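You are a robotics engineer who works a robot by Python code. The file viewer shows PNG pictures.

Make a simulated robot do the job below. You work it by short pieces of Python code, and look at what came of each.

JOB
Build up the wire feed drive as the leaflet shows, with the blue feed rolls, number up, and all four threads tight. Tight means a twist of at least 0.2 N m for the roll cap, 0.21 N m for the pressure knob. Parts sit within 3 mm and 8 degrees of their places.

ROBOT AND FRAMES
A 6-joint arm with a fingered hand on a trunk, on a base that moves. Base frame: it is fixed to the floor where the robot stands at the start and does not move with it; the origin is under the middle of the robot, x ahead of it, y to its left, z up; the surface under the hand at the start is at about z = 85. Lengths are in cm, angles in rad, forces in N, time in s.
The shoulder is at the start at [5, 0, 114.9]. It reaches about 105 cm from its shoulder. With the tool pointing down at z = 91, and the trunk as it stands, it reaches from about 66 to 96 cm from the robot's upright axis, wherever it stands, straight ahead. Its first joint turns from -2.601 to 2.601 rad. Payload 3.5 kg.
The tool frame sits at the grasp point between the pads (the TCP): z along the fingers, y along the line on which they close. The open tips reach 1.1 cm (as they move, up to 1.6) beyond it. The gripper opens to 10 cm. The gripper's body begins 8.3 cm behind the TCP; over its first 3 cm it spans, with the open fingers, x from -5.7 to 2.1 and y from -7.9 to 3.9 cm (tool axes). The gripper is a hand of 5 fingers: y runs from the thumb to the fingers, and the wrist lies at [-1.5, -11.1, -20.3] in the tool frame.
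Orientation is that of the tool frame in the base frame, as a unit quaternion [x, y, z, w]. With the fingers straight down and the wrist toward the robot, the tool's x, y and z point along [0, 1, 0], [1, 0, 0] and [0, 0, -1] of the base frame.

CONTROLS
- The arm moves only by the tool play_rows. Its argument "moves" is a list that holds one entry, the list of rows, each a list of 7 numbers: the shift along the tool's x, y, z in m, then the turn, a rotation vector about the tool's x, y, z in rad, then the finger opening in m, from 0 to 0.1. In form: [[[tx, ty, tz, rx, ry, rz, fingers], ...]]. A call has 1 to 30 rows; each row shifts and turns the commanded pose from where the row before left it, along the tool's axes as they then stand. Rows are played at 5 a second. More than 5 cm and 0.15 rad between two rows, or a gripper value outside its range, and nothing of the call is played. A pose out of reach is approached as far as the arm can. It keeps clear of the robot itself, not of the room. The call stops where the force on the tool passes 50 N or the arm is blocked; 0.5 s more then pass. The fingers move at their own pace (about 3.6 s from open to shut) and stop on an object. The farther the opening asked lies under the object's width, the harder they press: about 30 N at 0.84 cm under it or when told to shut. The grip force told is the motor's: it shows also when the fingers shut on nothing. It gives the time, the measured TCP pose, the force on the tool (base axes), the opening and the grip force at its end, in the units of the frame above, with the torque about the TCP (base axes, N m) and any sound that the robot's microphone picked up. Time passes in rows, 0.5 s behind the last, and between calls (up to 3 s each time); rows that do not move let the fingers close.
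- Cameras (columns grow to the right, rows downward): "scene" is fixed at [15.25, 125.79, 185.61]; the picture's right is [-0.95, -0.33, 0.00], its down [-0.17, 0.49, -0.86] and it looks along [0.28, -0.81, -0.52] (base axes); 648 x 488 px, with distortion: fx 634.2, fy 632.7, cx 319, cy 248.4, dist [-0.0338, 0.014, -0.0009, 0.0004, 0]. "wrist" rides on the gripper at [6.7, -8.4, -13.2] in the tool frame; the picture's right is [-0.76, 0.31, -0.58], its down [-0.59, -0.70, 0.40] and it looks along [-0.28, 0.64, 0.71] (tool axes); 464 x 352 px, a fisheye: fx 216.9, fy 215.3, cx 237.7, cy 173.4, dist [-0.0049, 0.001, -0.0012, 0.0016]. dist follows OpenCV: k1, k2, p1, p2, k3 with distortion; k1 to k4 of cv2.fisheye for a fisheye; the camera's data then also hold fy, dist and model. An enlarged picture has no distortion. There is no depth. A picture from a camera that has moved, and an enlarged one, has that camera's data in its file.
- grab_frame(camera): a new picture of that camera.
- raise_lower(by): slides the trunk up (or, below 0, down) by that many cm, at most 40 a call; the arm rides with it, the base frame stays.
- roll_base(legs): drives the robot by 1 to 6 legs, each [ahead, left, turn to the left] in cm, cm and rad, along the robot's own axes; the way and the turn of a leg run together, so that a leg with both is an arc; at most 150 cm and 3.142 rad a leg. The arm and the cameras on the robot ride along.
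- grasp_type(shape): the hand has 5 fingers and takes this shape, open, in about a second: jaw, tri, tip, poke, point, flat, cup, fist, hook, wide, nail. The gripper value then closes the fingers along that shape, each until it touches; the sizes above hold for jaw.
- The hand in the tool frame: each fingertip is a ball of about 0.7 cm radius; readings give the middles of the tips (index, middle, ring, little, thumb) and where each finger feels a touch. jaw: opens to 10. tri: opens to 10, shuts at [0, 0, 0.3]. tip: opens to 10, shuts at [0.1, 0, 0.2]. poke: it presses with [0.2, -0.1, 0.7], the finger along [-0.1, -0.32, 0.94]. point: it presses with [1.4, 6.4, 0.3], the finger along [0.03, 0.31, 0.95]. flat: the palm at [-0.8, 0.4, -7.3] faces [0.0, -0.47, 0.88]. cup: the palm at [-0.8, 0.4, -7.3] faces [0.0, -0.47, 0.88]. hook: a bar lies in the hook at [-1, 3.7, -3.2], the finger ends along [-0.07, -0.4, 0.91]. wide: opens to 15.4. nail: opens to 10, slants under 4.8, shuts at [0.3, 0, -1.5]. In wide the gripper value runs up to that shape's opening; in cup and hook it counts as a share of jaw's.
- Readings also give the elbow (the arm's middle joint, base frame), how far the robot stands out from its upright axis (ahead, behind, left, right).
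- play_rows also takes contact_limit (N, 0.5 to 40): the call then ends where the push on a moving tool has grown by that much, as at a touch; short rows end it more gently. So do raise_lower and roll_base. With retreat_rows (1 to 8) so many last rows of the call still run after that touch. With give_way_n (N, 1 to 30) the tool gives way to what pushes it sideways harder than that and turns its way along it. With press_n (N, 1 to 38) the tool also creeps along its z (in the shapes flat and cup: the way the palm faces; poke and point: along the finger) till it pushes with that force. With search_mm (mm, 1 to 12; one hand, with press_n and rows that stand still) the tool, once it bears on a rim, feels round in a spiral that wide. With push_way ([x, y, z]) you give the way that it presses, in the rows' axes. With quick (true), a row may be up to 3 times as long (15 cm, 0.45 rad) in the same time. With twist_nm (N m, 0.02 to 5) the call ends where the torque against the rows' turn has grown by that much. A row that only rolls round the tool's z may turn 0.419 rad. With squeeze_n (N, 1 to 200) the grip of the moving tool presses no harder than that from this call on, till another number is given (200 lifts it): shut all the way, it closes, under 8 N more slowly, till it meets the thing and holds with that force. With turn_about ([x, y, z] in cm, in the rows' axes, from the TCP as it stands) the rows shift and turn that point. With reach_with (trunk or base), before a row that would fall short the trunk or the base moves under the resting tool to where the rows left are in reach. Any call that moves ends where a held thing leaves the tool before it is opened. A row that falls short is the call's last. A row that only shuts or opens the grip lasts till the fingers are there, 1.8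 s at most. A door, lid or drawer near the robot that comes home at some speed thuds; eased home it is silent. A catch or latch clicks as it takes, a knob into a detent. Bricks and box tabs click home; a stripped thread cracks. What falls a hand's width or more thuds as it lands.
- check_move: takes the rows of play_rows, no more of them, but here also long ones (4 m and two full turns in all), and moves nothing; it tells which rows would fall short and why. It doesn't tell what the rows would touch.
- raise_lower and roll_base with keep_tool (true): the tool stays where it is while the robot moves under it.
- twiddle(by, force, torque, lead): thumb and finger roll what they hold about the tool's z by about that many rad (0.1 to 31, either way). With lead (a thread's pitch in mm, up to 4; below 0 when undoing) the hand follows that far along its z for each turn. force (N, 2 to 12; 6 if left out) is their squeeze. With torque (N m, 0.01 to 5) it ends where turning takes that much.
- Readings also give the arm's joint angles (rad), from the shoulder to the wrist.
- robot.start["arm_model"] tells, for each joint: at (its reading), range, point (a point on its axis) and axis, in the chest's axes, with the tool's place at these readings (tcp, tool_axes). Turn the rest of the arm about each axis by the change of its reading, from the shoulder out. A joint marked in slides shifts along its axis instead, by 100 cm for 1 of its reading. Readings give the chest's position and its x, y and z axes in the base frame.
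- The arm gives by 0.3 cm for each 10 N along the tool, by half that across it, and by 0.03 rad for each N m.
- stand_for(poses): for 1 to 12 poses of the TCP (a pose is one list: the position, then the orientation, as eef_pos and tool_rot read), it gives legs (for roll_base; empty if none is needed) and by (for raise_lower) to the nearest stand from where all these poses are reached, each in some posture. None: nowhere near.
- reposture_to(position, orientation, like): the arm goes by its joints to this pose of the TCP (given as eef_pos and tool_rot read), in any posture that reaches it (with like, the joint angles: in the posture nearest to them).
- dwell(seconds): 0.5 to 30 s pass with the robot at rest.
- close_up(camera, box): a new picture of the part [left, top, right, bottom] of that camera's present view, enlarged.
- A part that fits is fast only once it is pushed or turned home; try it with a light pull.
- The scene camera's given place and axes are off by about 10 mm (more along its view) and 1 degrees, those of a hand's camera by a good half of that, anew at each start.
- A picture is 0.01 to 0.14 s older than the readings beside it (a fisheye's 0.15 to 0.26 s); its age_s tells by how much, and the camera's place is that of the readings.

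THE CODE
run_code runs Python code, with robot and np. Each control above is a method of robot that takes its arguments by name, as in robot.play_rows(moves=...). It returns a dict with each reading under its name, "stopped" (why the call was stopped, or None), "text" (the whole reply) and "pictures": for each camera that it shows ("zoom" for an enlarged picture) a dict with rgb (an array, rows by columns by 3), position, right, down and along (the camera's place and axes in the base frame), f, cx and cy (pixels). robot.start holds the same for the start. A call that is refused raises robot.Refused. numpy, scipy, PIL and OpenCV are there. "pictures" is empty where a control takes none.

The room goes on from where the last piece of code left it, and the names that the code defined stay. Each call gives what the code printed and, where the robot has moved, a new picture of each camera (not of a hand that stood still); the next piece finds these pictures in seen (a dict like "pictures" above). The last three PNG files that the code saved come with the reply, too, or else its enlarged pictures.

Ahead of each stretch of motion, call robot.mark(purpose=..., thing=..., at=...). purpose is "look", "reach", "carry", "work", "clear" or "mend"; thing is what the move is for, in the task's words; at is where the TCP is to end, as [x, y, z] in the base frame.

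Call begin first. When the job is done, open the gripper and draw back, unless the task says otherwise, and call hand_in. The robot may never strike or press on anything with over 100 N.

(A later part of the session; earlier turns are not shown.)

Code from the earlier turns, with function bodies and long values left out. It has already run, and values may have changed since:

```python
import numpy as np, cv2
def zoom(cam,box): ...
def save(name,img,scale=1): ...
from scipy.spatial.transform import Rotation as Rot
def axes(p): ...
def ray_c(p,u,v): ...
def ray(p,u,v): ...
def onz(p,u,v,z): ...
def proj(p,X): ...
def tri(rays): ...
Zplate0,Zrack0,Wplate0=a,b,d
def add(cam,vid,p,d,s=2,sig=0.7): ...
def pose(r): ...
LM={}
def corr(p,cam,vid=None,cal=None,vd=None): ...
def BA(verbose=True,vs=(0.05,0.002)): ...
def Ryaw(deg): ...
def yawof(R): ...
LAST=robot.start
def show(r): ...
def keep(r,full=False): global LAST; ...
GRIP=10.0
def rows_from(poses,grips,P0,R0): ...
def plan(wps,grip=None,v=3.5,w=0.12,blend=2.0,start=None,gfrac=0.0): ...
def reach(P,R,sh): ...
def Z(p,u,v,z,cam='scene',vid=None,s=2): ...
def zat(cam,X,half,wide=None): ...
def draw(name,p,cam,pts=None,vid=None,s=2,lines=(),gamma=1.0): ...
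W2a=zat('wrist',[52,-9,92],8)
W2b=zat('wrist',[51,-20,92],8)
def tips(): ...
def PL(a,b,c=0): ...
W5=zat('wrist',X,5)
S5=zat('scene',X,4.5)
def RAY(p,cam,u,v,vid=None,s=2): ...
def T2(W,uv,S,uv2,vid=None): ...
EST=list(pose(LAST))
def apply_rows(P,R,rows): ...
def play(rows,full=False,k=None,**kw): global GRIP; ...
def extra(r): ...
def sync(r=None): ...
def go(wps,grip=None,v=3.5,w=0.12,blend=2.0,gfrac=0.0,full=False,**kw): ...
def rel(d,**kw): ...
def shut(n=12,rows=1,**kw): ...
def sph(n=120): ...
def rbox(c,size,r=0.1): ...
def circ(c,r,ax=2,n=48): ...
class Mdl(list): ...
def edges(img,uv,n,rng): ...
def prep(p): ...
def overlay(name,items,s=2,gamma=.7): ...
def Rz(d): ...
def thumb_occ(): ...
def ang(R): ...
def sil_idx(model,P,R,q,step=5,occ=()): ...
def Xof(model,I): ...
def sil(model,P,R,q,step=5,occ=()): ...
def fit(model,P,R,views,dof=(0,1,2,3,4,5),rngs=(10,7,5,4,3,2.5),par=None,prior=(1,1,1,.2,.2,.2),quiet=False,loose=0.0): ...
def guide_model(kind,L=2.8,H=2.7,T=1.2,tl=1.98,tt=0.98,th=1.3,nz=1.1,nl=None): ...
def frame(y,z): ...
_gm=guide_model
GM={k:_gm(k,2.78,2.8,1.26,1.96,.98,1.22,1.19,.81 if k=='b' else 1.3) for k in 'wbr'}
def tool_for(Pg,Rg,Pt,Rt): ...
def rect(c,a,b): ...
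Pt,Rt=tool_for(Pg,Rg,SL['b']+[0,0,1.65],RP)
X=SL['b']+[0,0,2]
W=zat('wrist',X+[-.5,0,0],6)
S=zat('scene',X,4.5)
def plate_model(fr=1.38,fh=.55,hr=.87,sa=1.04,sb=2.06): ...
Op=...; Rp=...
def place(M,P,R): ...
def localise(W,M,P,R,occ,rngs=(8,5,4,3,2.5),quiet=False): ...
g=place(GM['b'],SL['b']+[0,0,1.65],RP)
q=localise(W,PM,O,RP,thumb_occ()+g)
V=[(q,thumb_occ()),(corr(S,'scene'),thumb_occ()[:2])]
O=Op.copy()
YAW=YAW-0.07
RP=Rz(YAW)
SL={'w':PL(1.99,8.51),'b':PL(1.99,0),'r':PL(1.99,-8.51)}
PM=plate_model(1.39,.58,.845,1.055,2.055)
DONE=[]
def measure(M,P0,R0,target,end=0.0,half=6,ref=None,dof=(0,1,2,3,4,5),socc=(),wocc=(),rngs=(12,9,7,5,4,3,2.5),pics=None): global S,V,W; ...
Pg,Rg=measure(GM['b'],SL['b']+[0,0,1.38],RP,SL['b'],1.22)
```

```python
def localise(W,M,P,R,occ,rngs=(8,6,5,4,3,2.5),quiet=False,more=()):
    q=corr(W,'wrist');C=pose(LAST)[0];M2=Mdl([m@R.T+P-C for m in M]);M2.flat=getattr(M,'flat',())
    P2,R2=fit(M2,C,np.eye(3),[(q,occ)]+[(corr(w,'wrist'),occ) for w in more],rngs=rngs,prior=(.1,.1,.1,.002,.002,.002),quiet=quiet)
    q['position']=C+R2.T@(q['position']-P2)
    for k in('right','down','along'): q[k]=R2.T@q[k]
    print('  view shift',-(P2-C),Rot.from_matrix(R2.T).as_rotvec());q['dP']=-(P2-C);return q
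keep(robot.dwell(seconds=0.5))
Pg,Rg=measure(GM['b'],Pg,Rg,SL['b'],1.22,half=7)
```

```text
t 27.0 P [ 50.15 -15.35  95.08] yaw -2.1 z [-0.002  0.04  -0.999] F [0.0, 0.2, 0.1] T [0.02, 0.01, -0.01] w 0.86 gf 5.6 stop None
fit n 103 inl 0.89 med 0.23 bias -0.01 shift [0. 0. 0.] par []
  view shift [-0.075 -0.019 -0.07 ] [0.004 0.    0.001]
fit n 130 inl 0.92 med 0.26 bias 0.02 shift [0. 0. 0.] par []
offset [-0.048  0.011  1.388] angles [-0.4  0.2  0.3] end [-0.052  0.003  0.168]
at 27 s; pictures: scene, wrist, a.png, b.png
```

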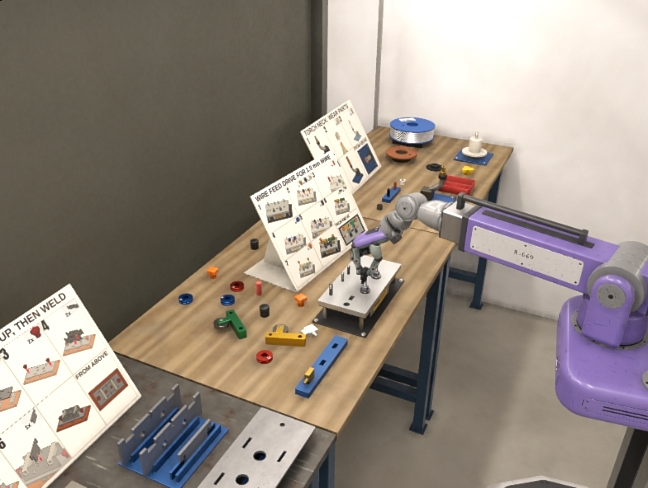

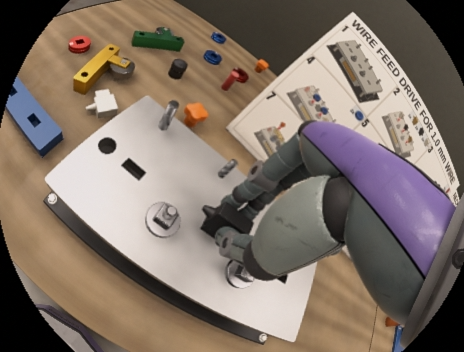

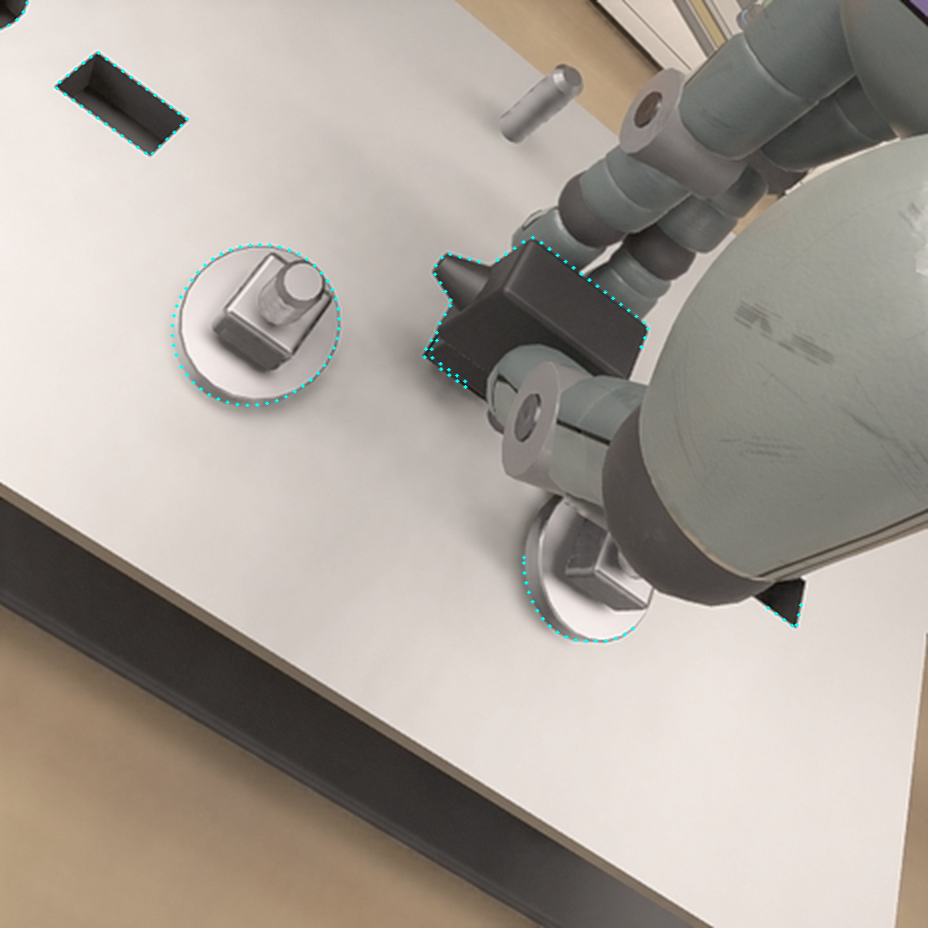

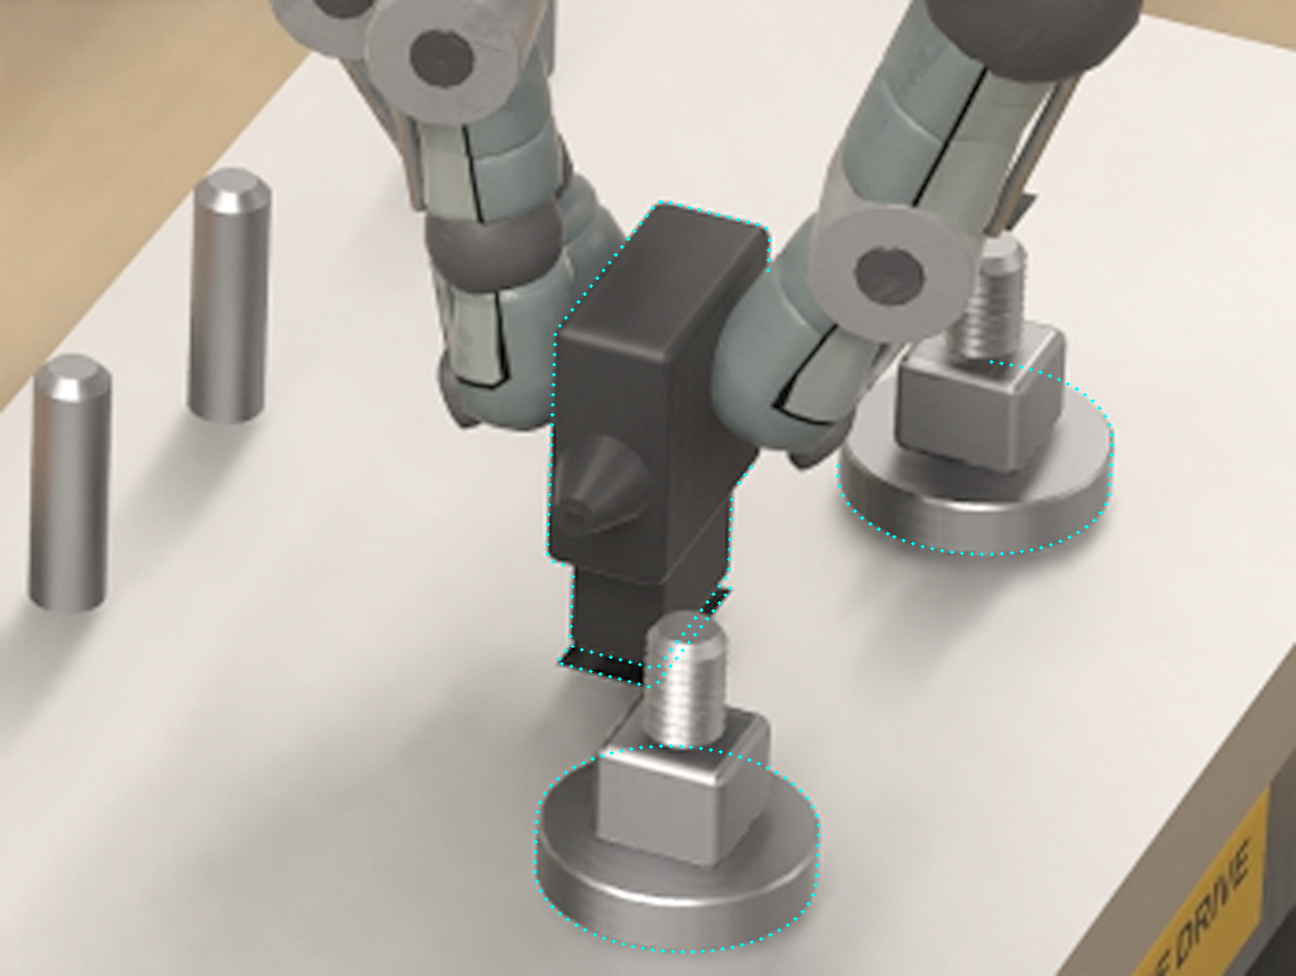

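```python
def steps(ds,grip=None,**kw):
    """rows of plain shifts given in base axes"""
    g=GRIP if grip is None else grip
    return play([[float(x) for x in list(EST[1].T@np.array(d,float)/100)+[0,0,0,g/100]] for d in ds],**kw)
c=SL['b']-Pg;c[2]=0
steps([c*.9-[0,0,.05],[0,0,-.12],[0,0,-.15],[0,0,-.2],[0,0,-.25],[0,0,-.25],[0,0,-.2],[0,0,-.2]],contact_limit=4,full=True)
Pg,Rg=measure(GM['b'],SL['b']+[0,0,LAST['eef_pos'][2]-95.03+1.39],RP,SL['b'],1.22,half=7)
```

```text
t 29.0 P [ 50.14 -15.3   93.64] yaw -2.1 z [-0.002  0.04  -0.999] F [0.1, -0.8, -0.4] T [-0.01, -0.01, 0.0] w 0.71 gf 6.1 stop None
   meas-cmd [-0.108  0.091  0.032]
   ['fingertips: [[0.86, 1.14, 0.28], [-0.8, 1.01, 0.35], [-2.26, -1.93, -5.46], [-3.17, -1.73, -6.29], [0.11, -1.33, 0.25]]', 'touch: [[0.96, 0.67, 0.3], [-0.71, 0.5, 0.37], -, -, [0.05, -0.79, 0.33]]', 'joint angles: [0.34, 1.553, 0.0, 0.038, 0.258, -0.956, -0.375]', "joints allow a turn about the tool's z of: [2.443, -1.92]"]
fit n 106 inl 0.92 med 0.26 bias -0.05 shift [0. 0. 0.] par []
  view shift [ 0.001 -0.046  0.15 ] [0.001 0.    0.001]
fit n 91 inl 0.73 med 0.38 bias 0.08 shift [0. 0. 0.] par []
offset [-0.024  0.018 -0.003] angles [-1.  -1.4 -0.1] end [ 0.005 -0.003 -1.222]
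at 29 s; pictures: scene, wrist, a.png, b.png
```

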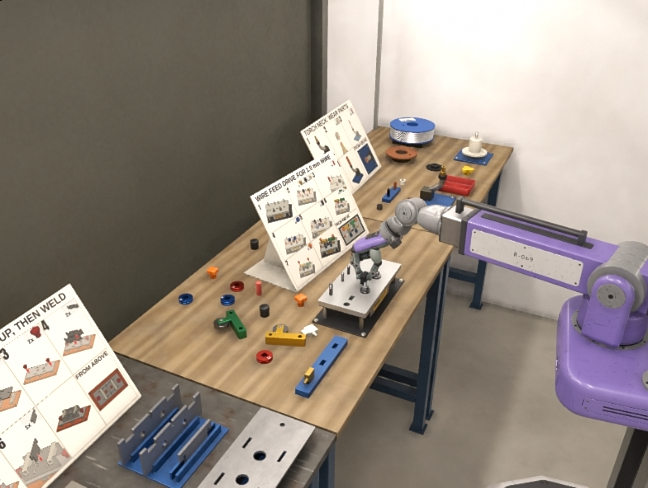

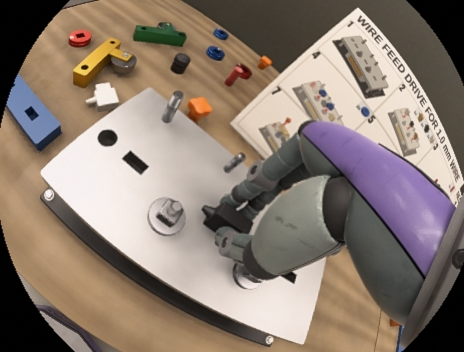

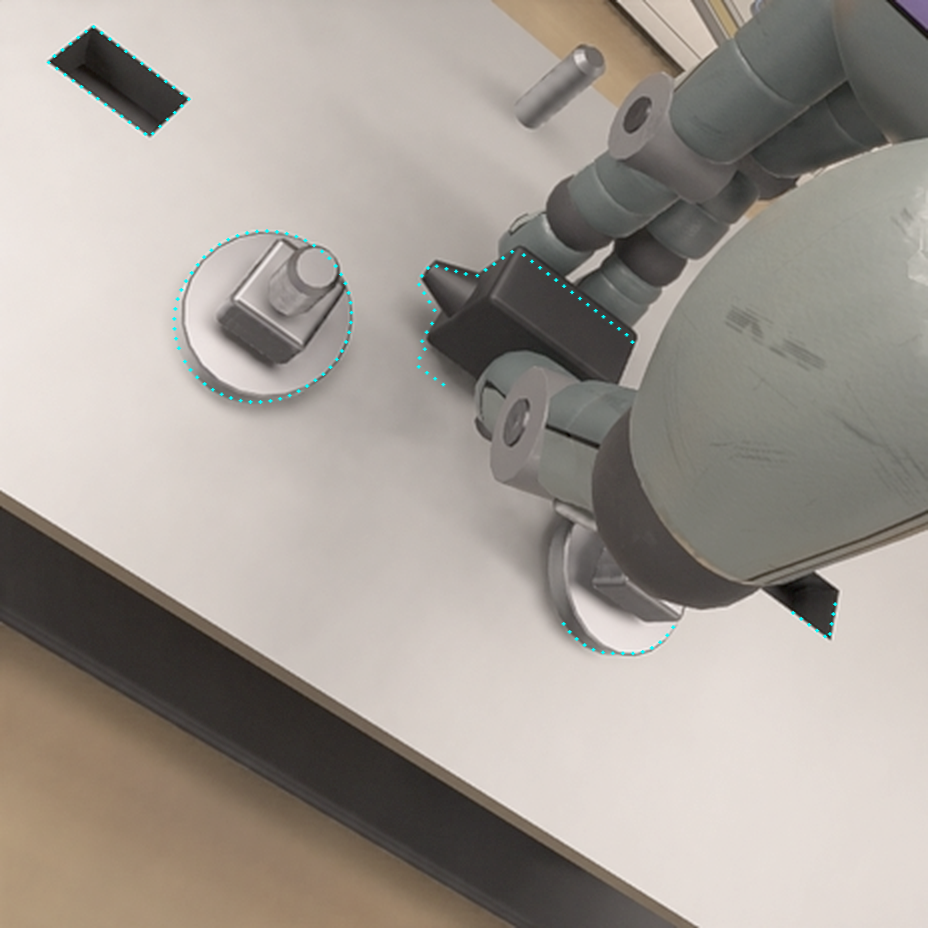

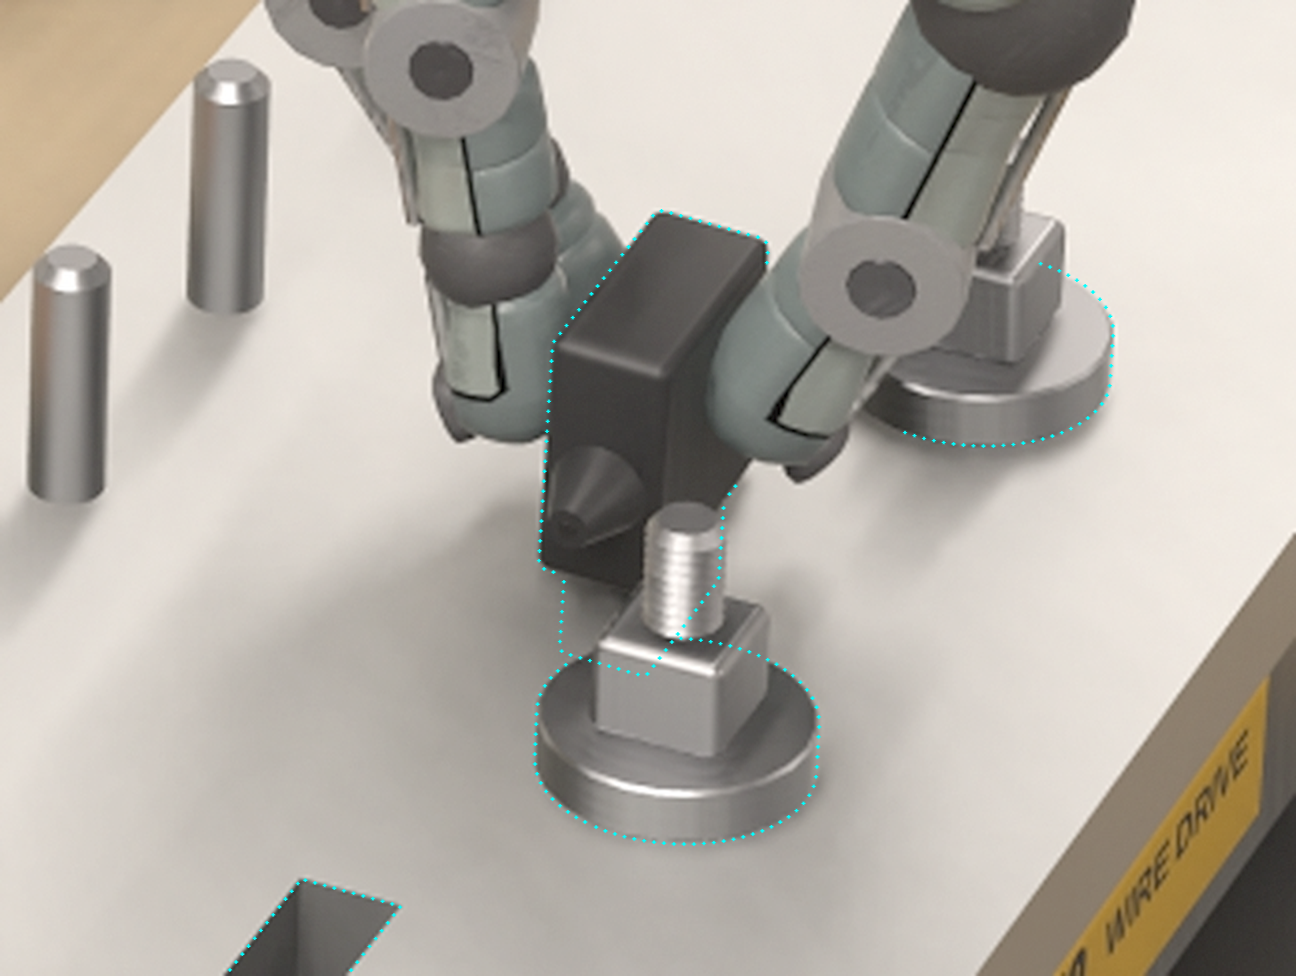

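```python
robot.mark(purpose='work',thing='black wire guide',at=list(EST[0]-[0,0,.3]))
steps([[0,0,-.1]]*6,contact_limit=6,full=True)
Pg,Rg=measure(GM['b'][:1]+GM['b'][2:],SL['b'],RP,SL['b'],1.22,half=7)
```

```text
t 30.8 P [ 50.21 -15.44  93.57] yaw -2.1 z [-0.002  0.037 -0.999] F [-0.1, 0.0, 2.1] T [0.0, -0.03, 0.01] w 0.74 gf 6.0 stop stopped in row 6: the force on the tool changed by as much as was asked; the commanded pose now lies on the row's line, as far along as the tool got
   meas-cmd [-0.027 -0.058  0.559]
   ['fingertips: [[0.86, 1.14, 0.28], [-0.8, 1.01, 0.35], [-2.26, -1.93, -5.46], [-3.17, -1.73, -6.29], [0.11, -1.24, 0.28]]', 'touch: [[0.93, 0.59, 0.32], [-0.79, 0.44, 0.32], -, -, [0.0, -0.84, 0.29]]', 'joint angles: [0.34, 1.55, 0.0, 0.038, 0.26, -0.953, -0.377]', "joints allow a turn about the tool's z of: [2.443, -1.92]", "stopped in row 6: the force on the tool changed by as much as was asked; the commanded pose now lies on the row's line, as far along as the tool got"]
fit n 111 inl 0.89 med 0.25 bias -0.02 shift [0. 0. 0.] par []
  view shift [ 0.013 -0.049  0.005] [0.001 0.    0.   ]
fit n 111 inl 0.95 med 0.42 bias 0.21 shift [0. 0. 0.] par []
offset [-0.031  0.076 -0.011] angles [ 1.5  0.5 -0.4] end [-0.041  0.107 -1.231]
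at 31 s; pictures: scene, wrist, a.png, b.png
```

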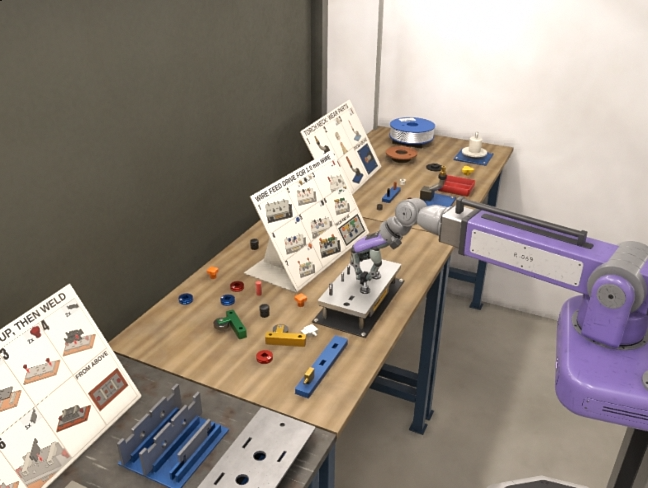

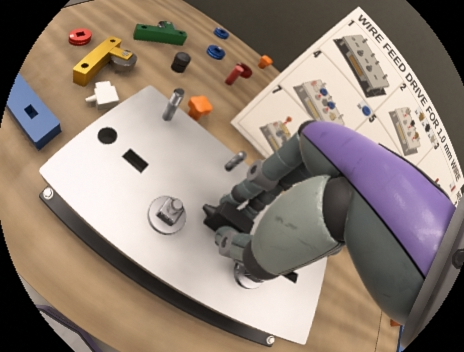

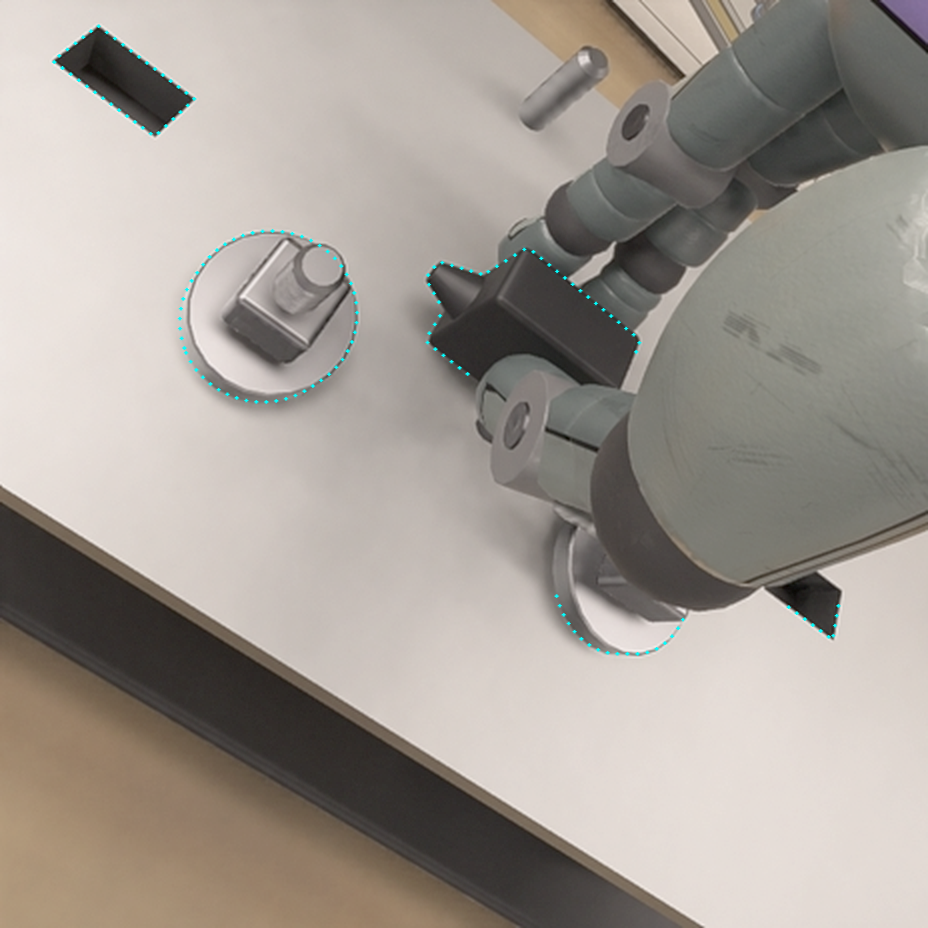

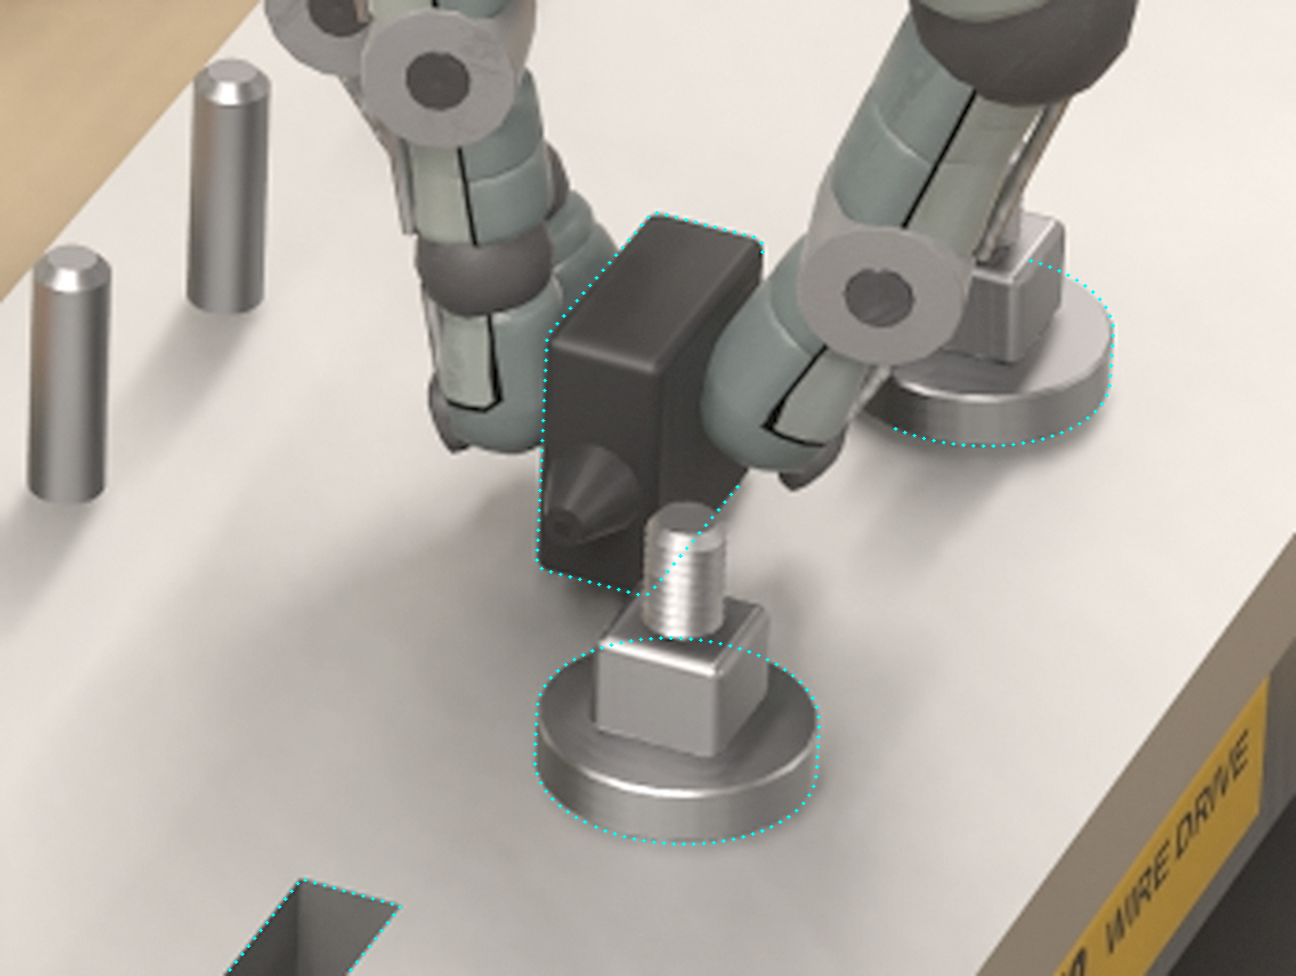

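```python
DONE.append(place(GM['b'],SL['b'],RP))
def go(wps,grip=None,v=3.5,w=0.12,blend=2.0,gfrac=0.0,full=False,settle=0,**kw):
    rows,_=plan(wps,grip,v,w,blend,start=tuple(EST),gfrac=gfrac);return play(rows+[[0,0,0,0,0,0,rows[-1][6]]]*settle,full,**kw)
def opn(g): return play([[0,0,0,0,0,0,g/100]])
robot.mark(purpose='clear',thing='black wire guide',at=list(EST[0]+[0,0,3.5]))
opn(2.6)
Gr=np.mean([LM['r'+k] for k in 'ABCD'],0)
robot.mark(purpose='reach',thing='brass wire guide',at=list(Gr+[0,0,-0.9]))
go([(EST[0]+[0,0,4],None),(np.array([51.8,0,97.5]),Ryaw(-7)),(Gr+[0,-2,5],None),(Gr+[0,0,2.5],None),(Gr+[0.08,0,-0.9],None)],v=3,blend=1.2,settle=1)
W6=zat('wrist',Gr,3.5);S6=zat('scene',Gr,3.5)
draw('a.png',W6,'wrist',LM);draw('b.png',S6,'scene',{**LM,**tips()});print(Gr,LAST['fingertips'])
```

```text
t 32.5 P [ 50.18 -15.57  93.41] yaw -2.1 z [-0.002  0.04  -0.999] F [0.3, 0.1, -1.1] T [0.02, 0.0, -0.06] w 2.61 gf 0.1 stop None
   meas-cmd [-0.03 -0.13 -0.16]
t 37.0 P [52.83 21.7  88.68] yaw -7.0 z [ 0.003  0.005 -1.   ] F [-0.4, -0.9, -0.5] T [0.01, 0.03, -0.01] w 2.62 gf 0.1 stop None
   meas-cmd [0.052 0.153 0.2  ]
[52.698 21.547 89.38 ] [[0.9, 1.98, 0.45], [-0.76, 1.97, 0.42], [-2.48, -1.69, -4.09], [-3.27, -1.57, -4.85], [0.04, -2.21, 0.25]]
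at 37 s; pictures: scene, wrist, a.png, b.png
```

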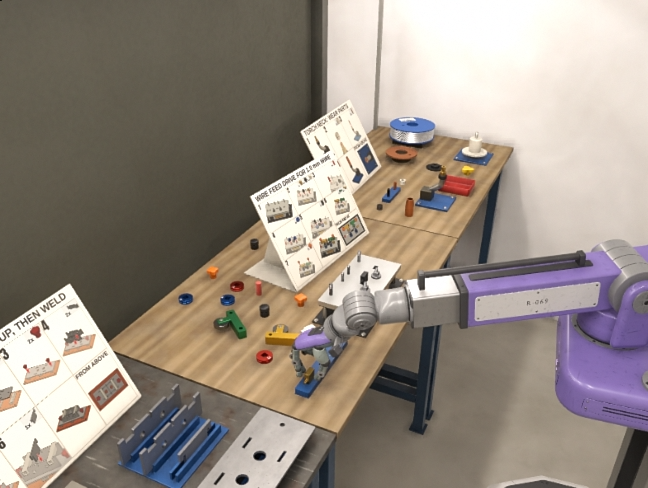

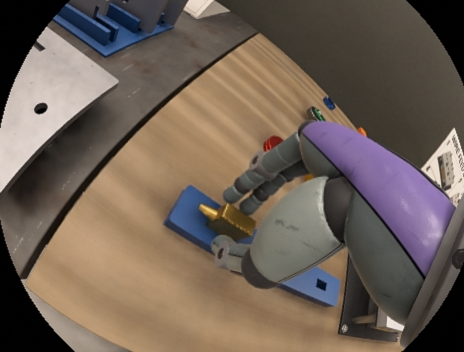

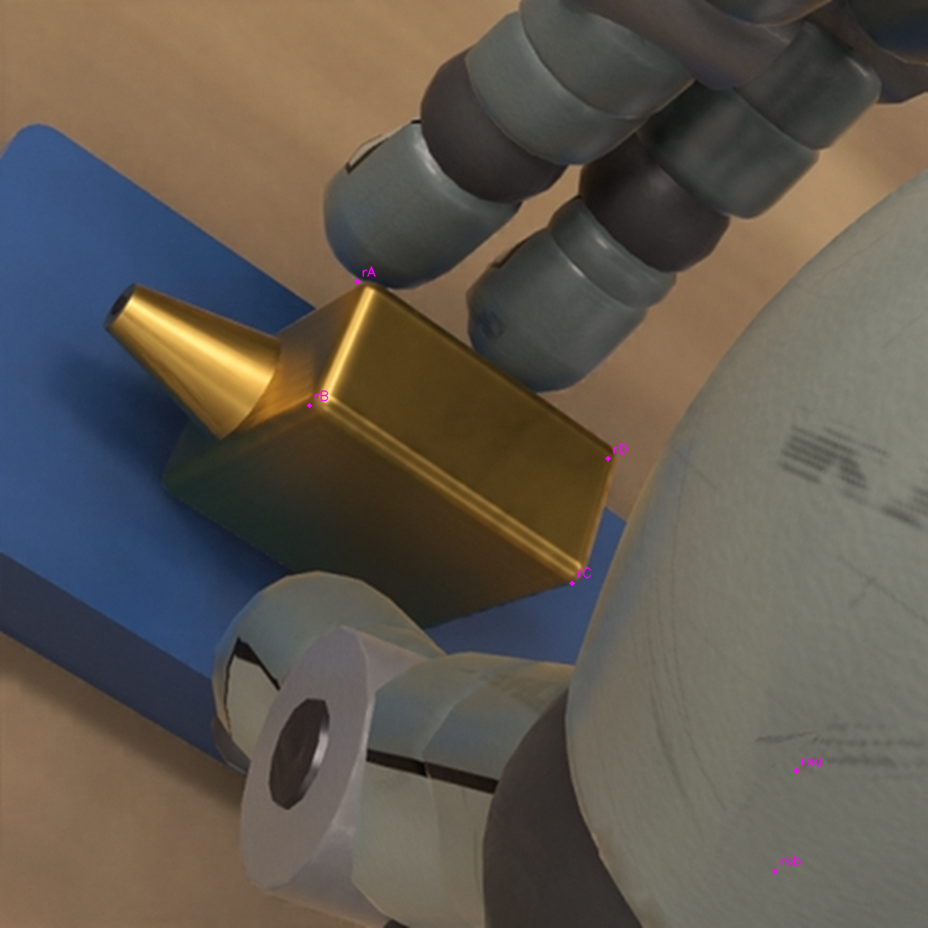

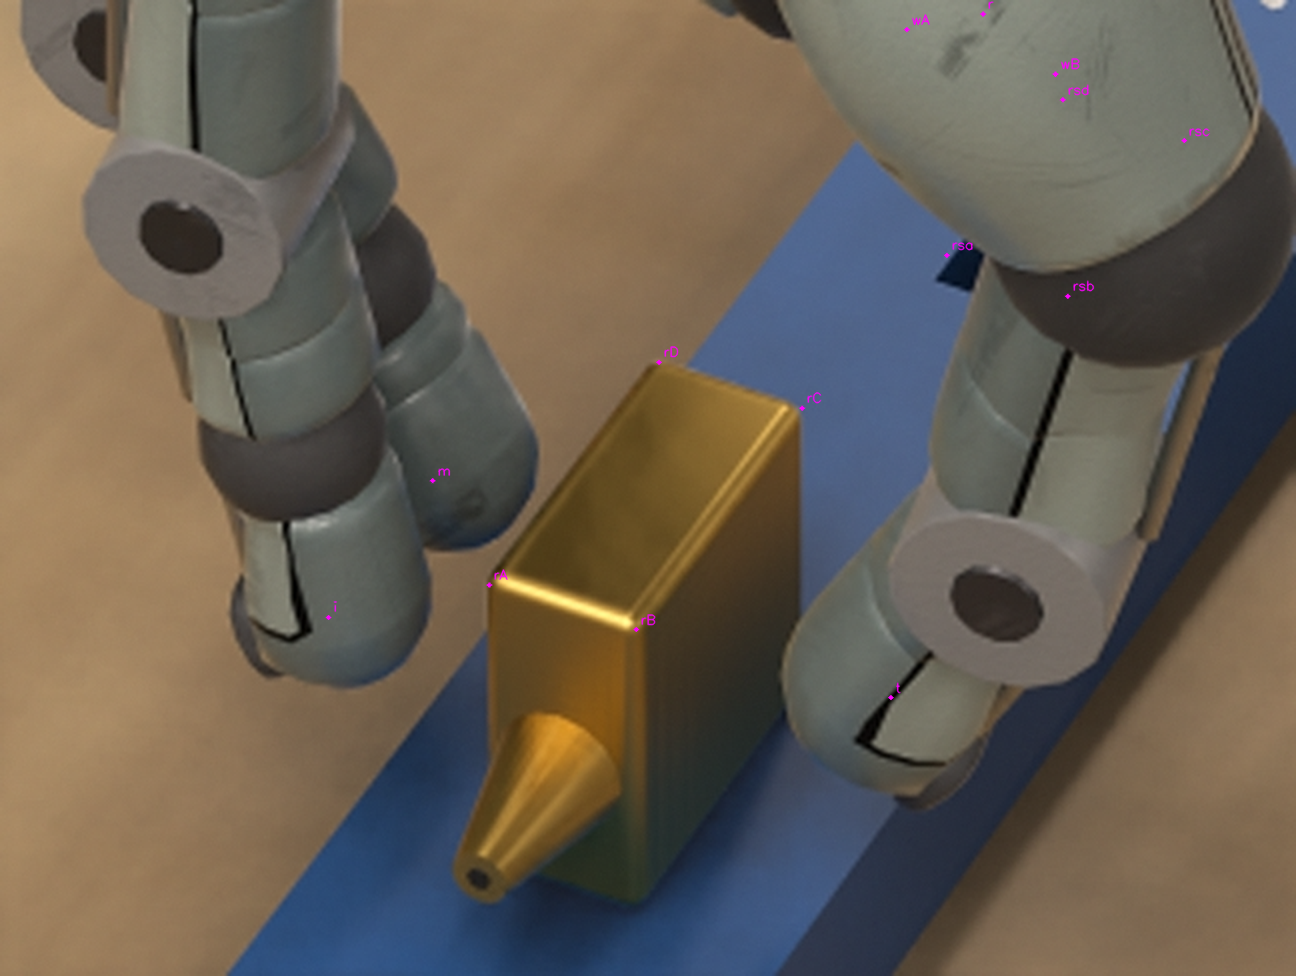

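```python
shut(6)
robot.mark(purpose='carry',thing='brass wire guide',at=list(SL['r']+[0,0,2.0]))
rel([0,0,2.2],v=0.7,full=True,settle=1)
def inhand(M,P0,R0,half=3.5,dof=(0,1,2,3,4,5),socc=(),wocc=(),rngs=(14,10,7,5,4,3,2.5),new=True,thumb=True,prior=(1,1,1,.2,.2,.2)):
    global W,S,V
    if new: W=zat('wrist',np.array(P0)+[0,0,.8],half);S=zat('scene',np.array(P0)+[0,0,.8],half)
    to=thumb_occ() if thumb else []
    q=corr(W,'wrist');q['position']=q['position']+0.7*(EST[0]-pose(LAST)[0])
    V=[(q,to+list(wocc)),(corr(S,'scene'),to[:2]+list(socc))]
    Pg,Rg=fit(M,P0,R0,V,rngs=rngs,dof=dof,prior=prior);print('pose',Pg,ang(Rg),'in tool',EST[1].T@(Pg-EST[0]))
    for n,v in zip('ab',V): overlay(n+'.png',[(v[0],[(M,Pg,Rg,v[1])])])
    return Pg,Rg
Pg,Rg=inhand(GM['r'],Gr+[0,0,-.6],Rz(YAW-4))
```

```text
t 38.7 P [52.83 21.69 88.69] yaw -7.0 z [ 0.003  0.005 -1.   ] F [-0.9, 0.2, 0.1] T [-0.01, -0.01, 0.06] w 1.13 gf 6.7 stop None
   meas-cmd [0.036 0.097 0.15 ]
   ['mean force: [-0.18, -0.01, 0.29]', 'fingertips: [[0.8, 1.18, 0.3], [-0.9, 1.1, 0.45], [-2.27, -1.83, -4.66], [-3.24, -1.82, -5.59], [0.0, -1.34, 0.29]]', 'touch: [[0.77, 0.6, 0.35], [-0.87, 0.56, 0.41], -, -, [0.06, -0.74, 0.29]]', 'joint angles: [-0.393, 1.466, 0.0, 0.079, -0.375, -0.916, 0.663]', "joints allow a turn about the tool's z of: [1.92, -2.793]"]
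t 40.1 P [52.97 21.7  90.98] yaw -7.0 z [ 0.003  0.005 -1.   ] F [0.0, 0.6, -1.5] T [-0.03, 0.01, -0.01] w 1.1 gf 5.5 stop None
   meas-cmd [0.173 0.097 0.225]
   ['fingertips: [[0.87, 1.33, 0.25], [-0.89, 1.01, 0.3], [-2.28, -2.07, -5.42], [-3.19, -1.78, -6.19], [0.0, -1.34, 0.29]]', 'touch: [[0.91, 0.73, 0.26], [-0.89, 0.53, 0.37], -, -, [0.11, -0.75, 0.27]]', 'joint angles: [-0.393, 1.506, 0.0, 0.079, -0.365, -0.955, 0.644]', "joints allow a turn about the tool's z of: [1.745, -2.793]"]
fit n 154 inl 0.64 med 0.71 bias 0.21 shift [0. 0. 0.] par []
pose [52.693 21.579 89.018] [-2.8 -4.  -5.1] in tool [-0.077 -0.151  1.804]
at 40 s; pictures: scene, wrist, a.png, b.png
```

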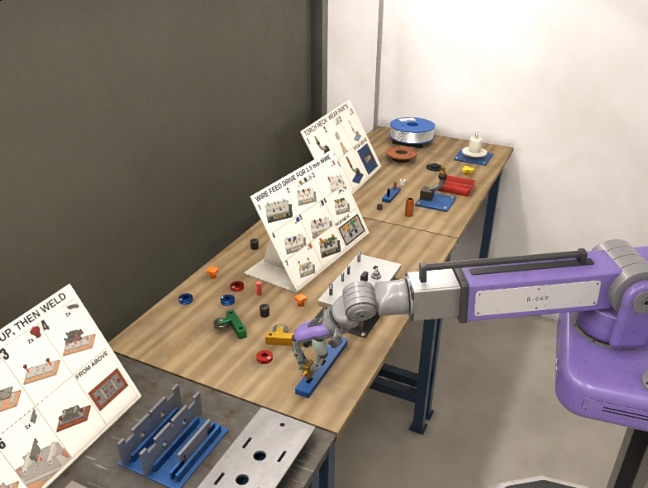

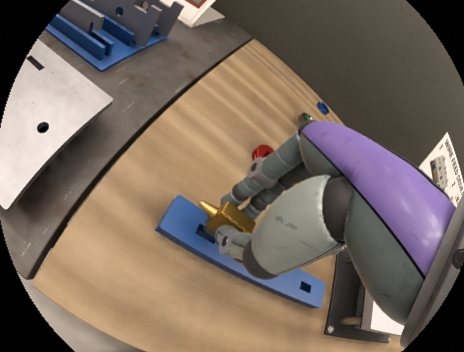

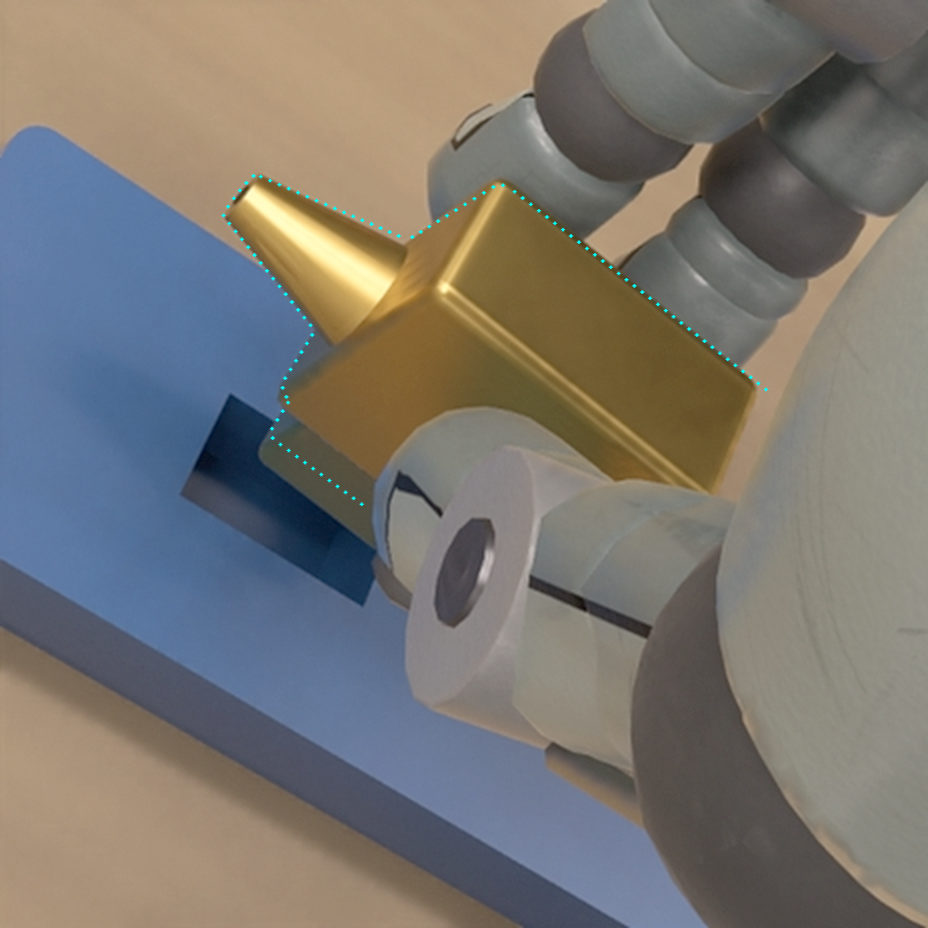

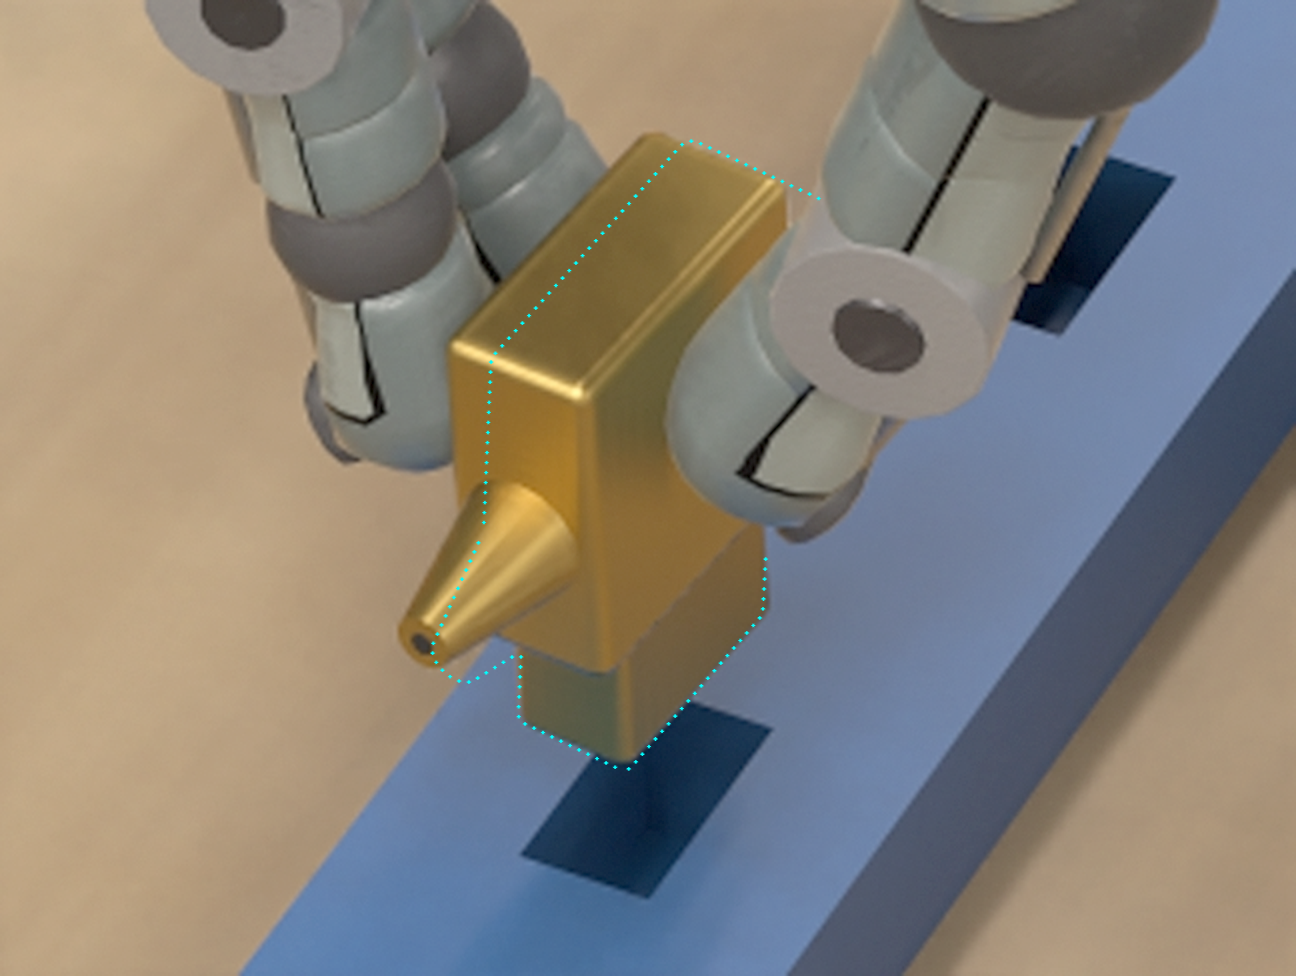

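```python
_fit=fit
def score(M,P,R,views):
    tot=[];
    for q,occ in views:
        im=prep(q);X,n=sil(M,P,R,q,occ=occ)
        if not len(X): continue
        uv=proj(q,X@R.T+P);e,ok=edges(im,uv,n,2.5);d=np.linalg.norm(e-uv,axis=1)
        tot.append(ok*np.exp(-d*d/1.5))
    return np.concatenate(tot).mean()
rs=np.random.RandomState(0)
def mfit(M,P,R,views,dof=(0,1,2,3,4,5),n=8,sp=(.15,.15,.15,.04,.04,.04),**kw):
    best=None;m=np.zeros(6);m[list(dof)]=1
    for i in range(n):
        d=rs.randn(6)*sp*m*(i>0);P2,R2=_fit(M,P+d[:3],Rot.from_rotvec(d[3:]).as_matrix()@R,views,dof=dof,quiet=True,**kw);s=score(M,P2,R2,views)
        if best is None or s>best[0]: best=(s,P2,R2)
    print('  score %.2f'%best[0]);return best[1:]
def inhand(M,P0,R0,half=3.5,dof=(0,1,2,3,4,5),socc=(),wocc=(),rngs=(14,10,7,5,4,3,2.5),new=True,thumb=True,prior=(1,1,1,.2,.2,.2),up=.8):
    global W,S,V
    if new: W=zat('wrist',np.array(P0)+[0,0,up],half);S=zat('scene',np.array(P0)+[0,0,up],half)
    to=thumb_occ() if thumb else []
    q=corr(W,'wrist');q['position']=q['position']+0.5*(EST[0]-pose(LAST)[0])
    V=[(q,to+list(wocc)),(corr(S,'scene'),to[:2]+list(socc))]
    Pg,Rg=mfit(M,P0,R0,V,rngs=rngs,dof=dof,prior=prior);print('pose',Pg,ang(Rg),'in tool',EST[1].T@(Pg-EST[0]))
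    for n,v in zip('ab',V): overlay(n+'.png',[(v[0],[(M,Pg,Rg,v[1])])])
    return Pg,Rg
def measure(M,P0,R0,target,end=0.0,half=7,ref=None,dof=(0,1,2,3,4,5),socc=(),wocc=(),rngs=(12,9,7,5,4,3,2.5),new=True,shalf=4.5,prior=(1,1,1,.2,.2,.2)):
    global W,S,V
    X=np.array(P0)+[0,0,.3]
    if new: W=zat('wrist',X+[-.5,0,0],half);S=zat('scene',X,shalf)
    ref=ref or PM;oc=[m for d in DONE for m in d]
    q=localise(W,ref,O,RP,thumb_occ()+place(M,P0,R0)+oc+list(wocc))
    V=[(q,thumb_occ()+list(wocc)),(corr(S,'scene'),thumb_occ()[:2]+list(socc))]
    Pg,Rg=mfit(M,P0,R0,V,rngs=rngs,dof=dof,prior=prior);print('offset',RP.T@(Pg-target),'angles',ang(Rg),'end',RP.T@(Pg-end*Rg[:,2]-target))
    for n,v in zip('ab',V): overlay(n+'.png',[(v[0],[(M,Pg,Rg,v[1]),(ref,O,RP,v[1]+place(M,Pg,Rg)+oc)])])
    return Pg,Rg
Pg,Rg=inhand(GM['r'],Gr+[0.1,0,-.6],Rz(YAW-6),new=False)
```

```text
score 0.52
pose [52.814 21.452 88.936] [-2.8  1.9 -6.8] in tool [-0.189 -0.016  1.886]
at 40 s; pictures: a.png, b.png
```

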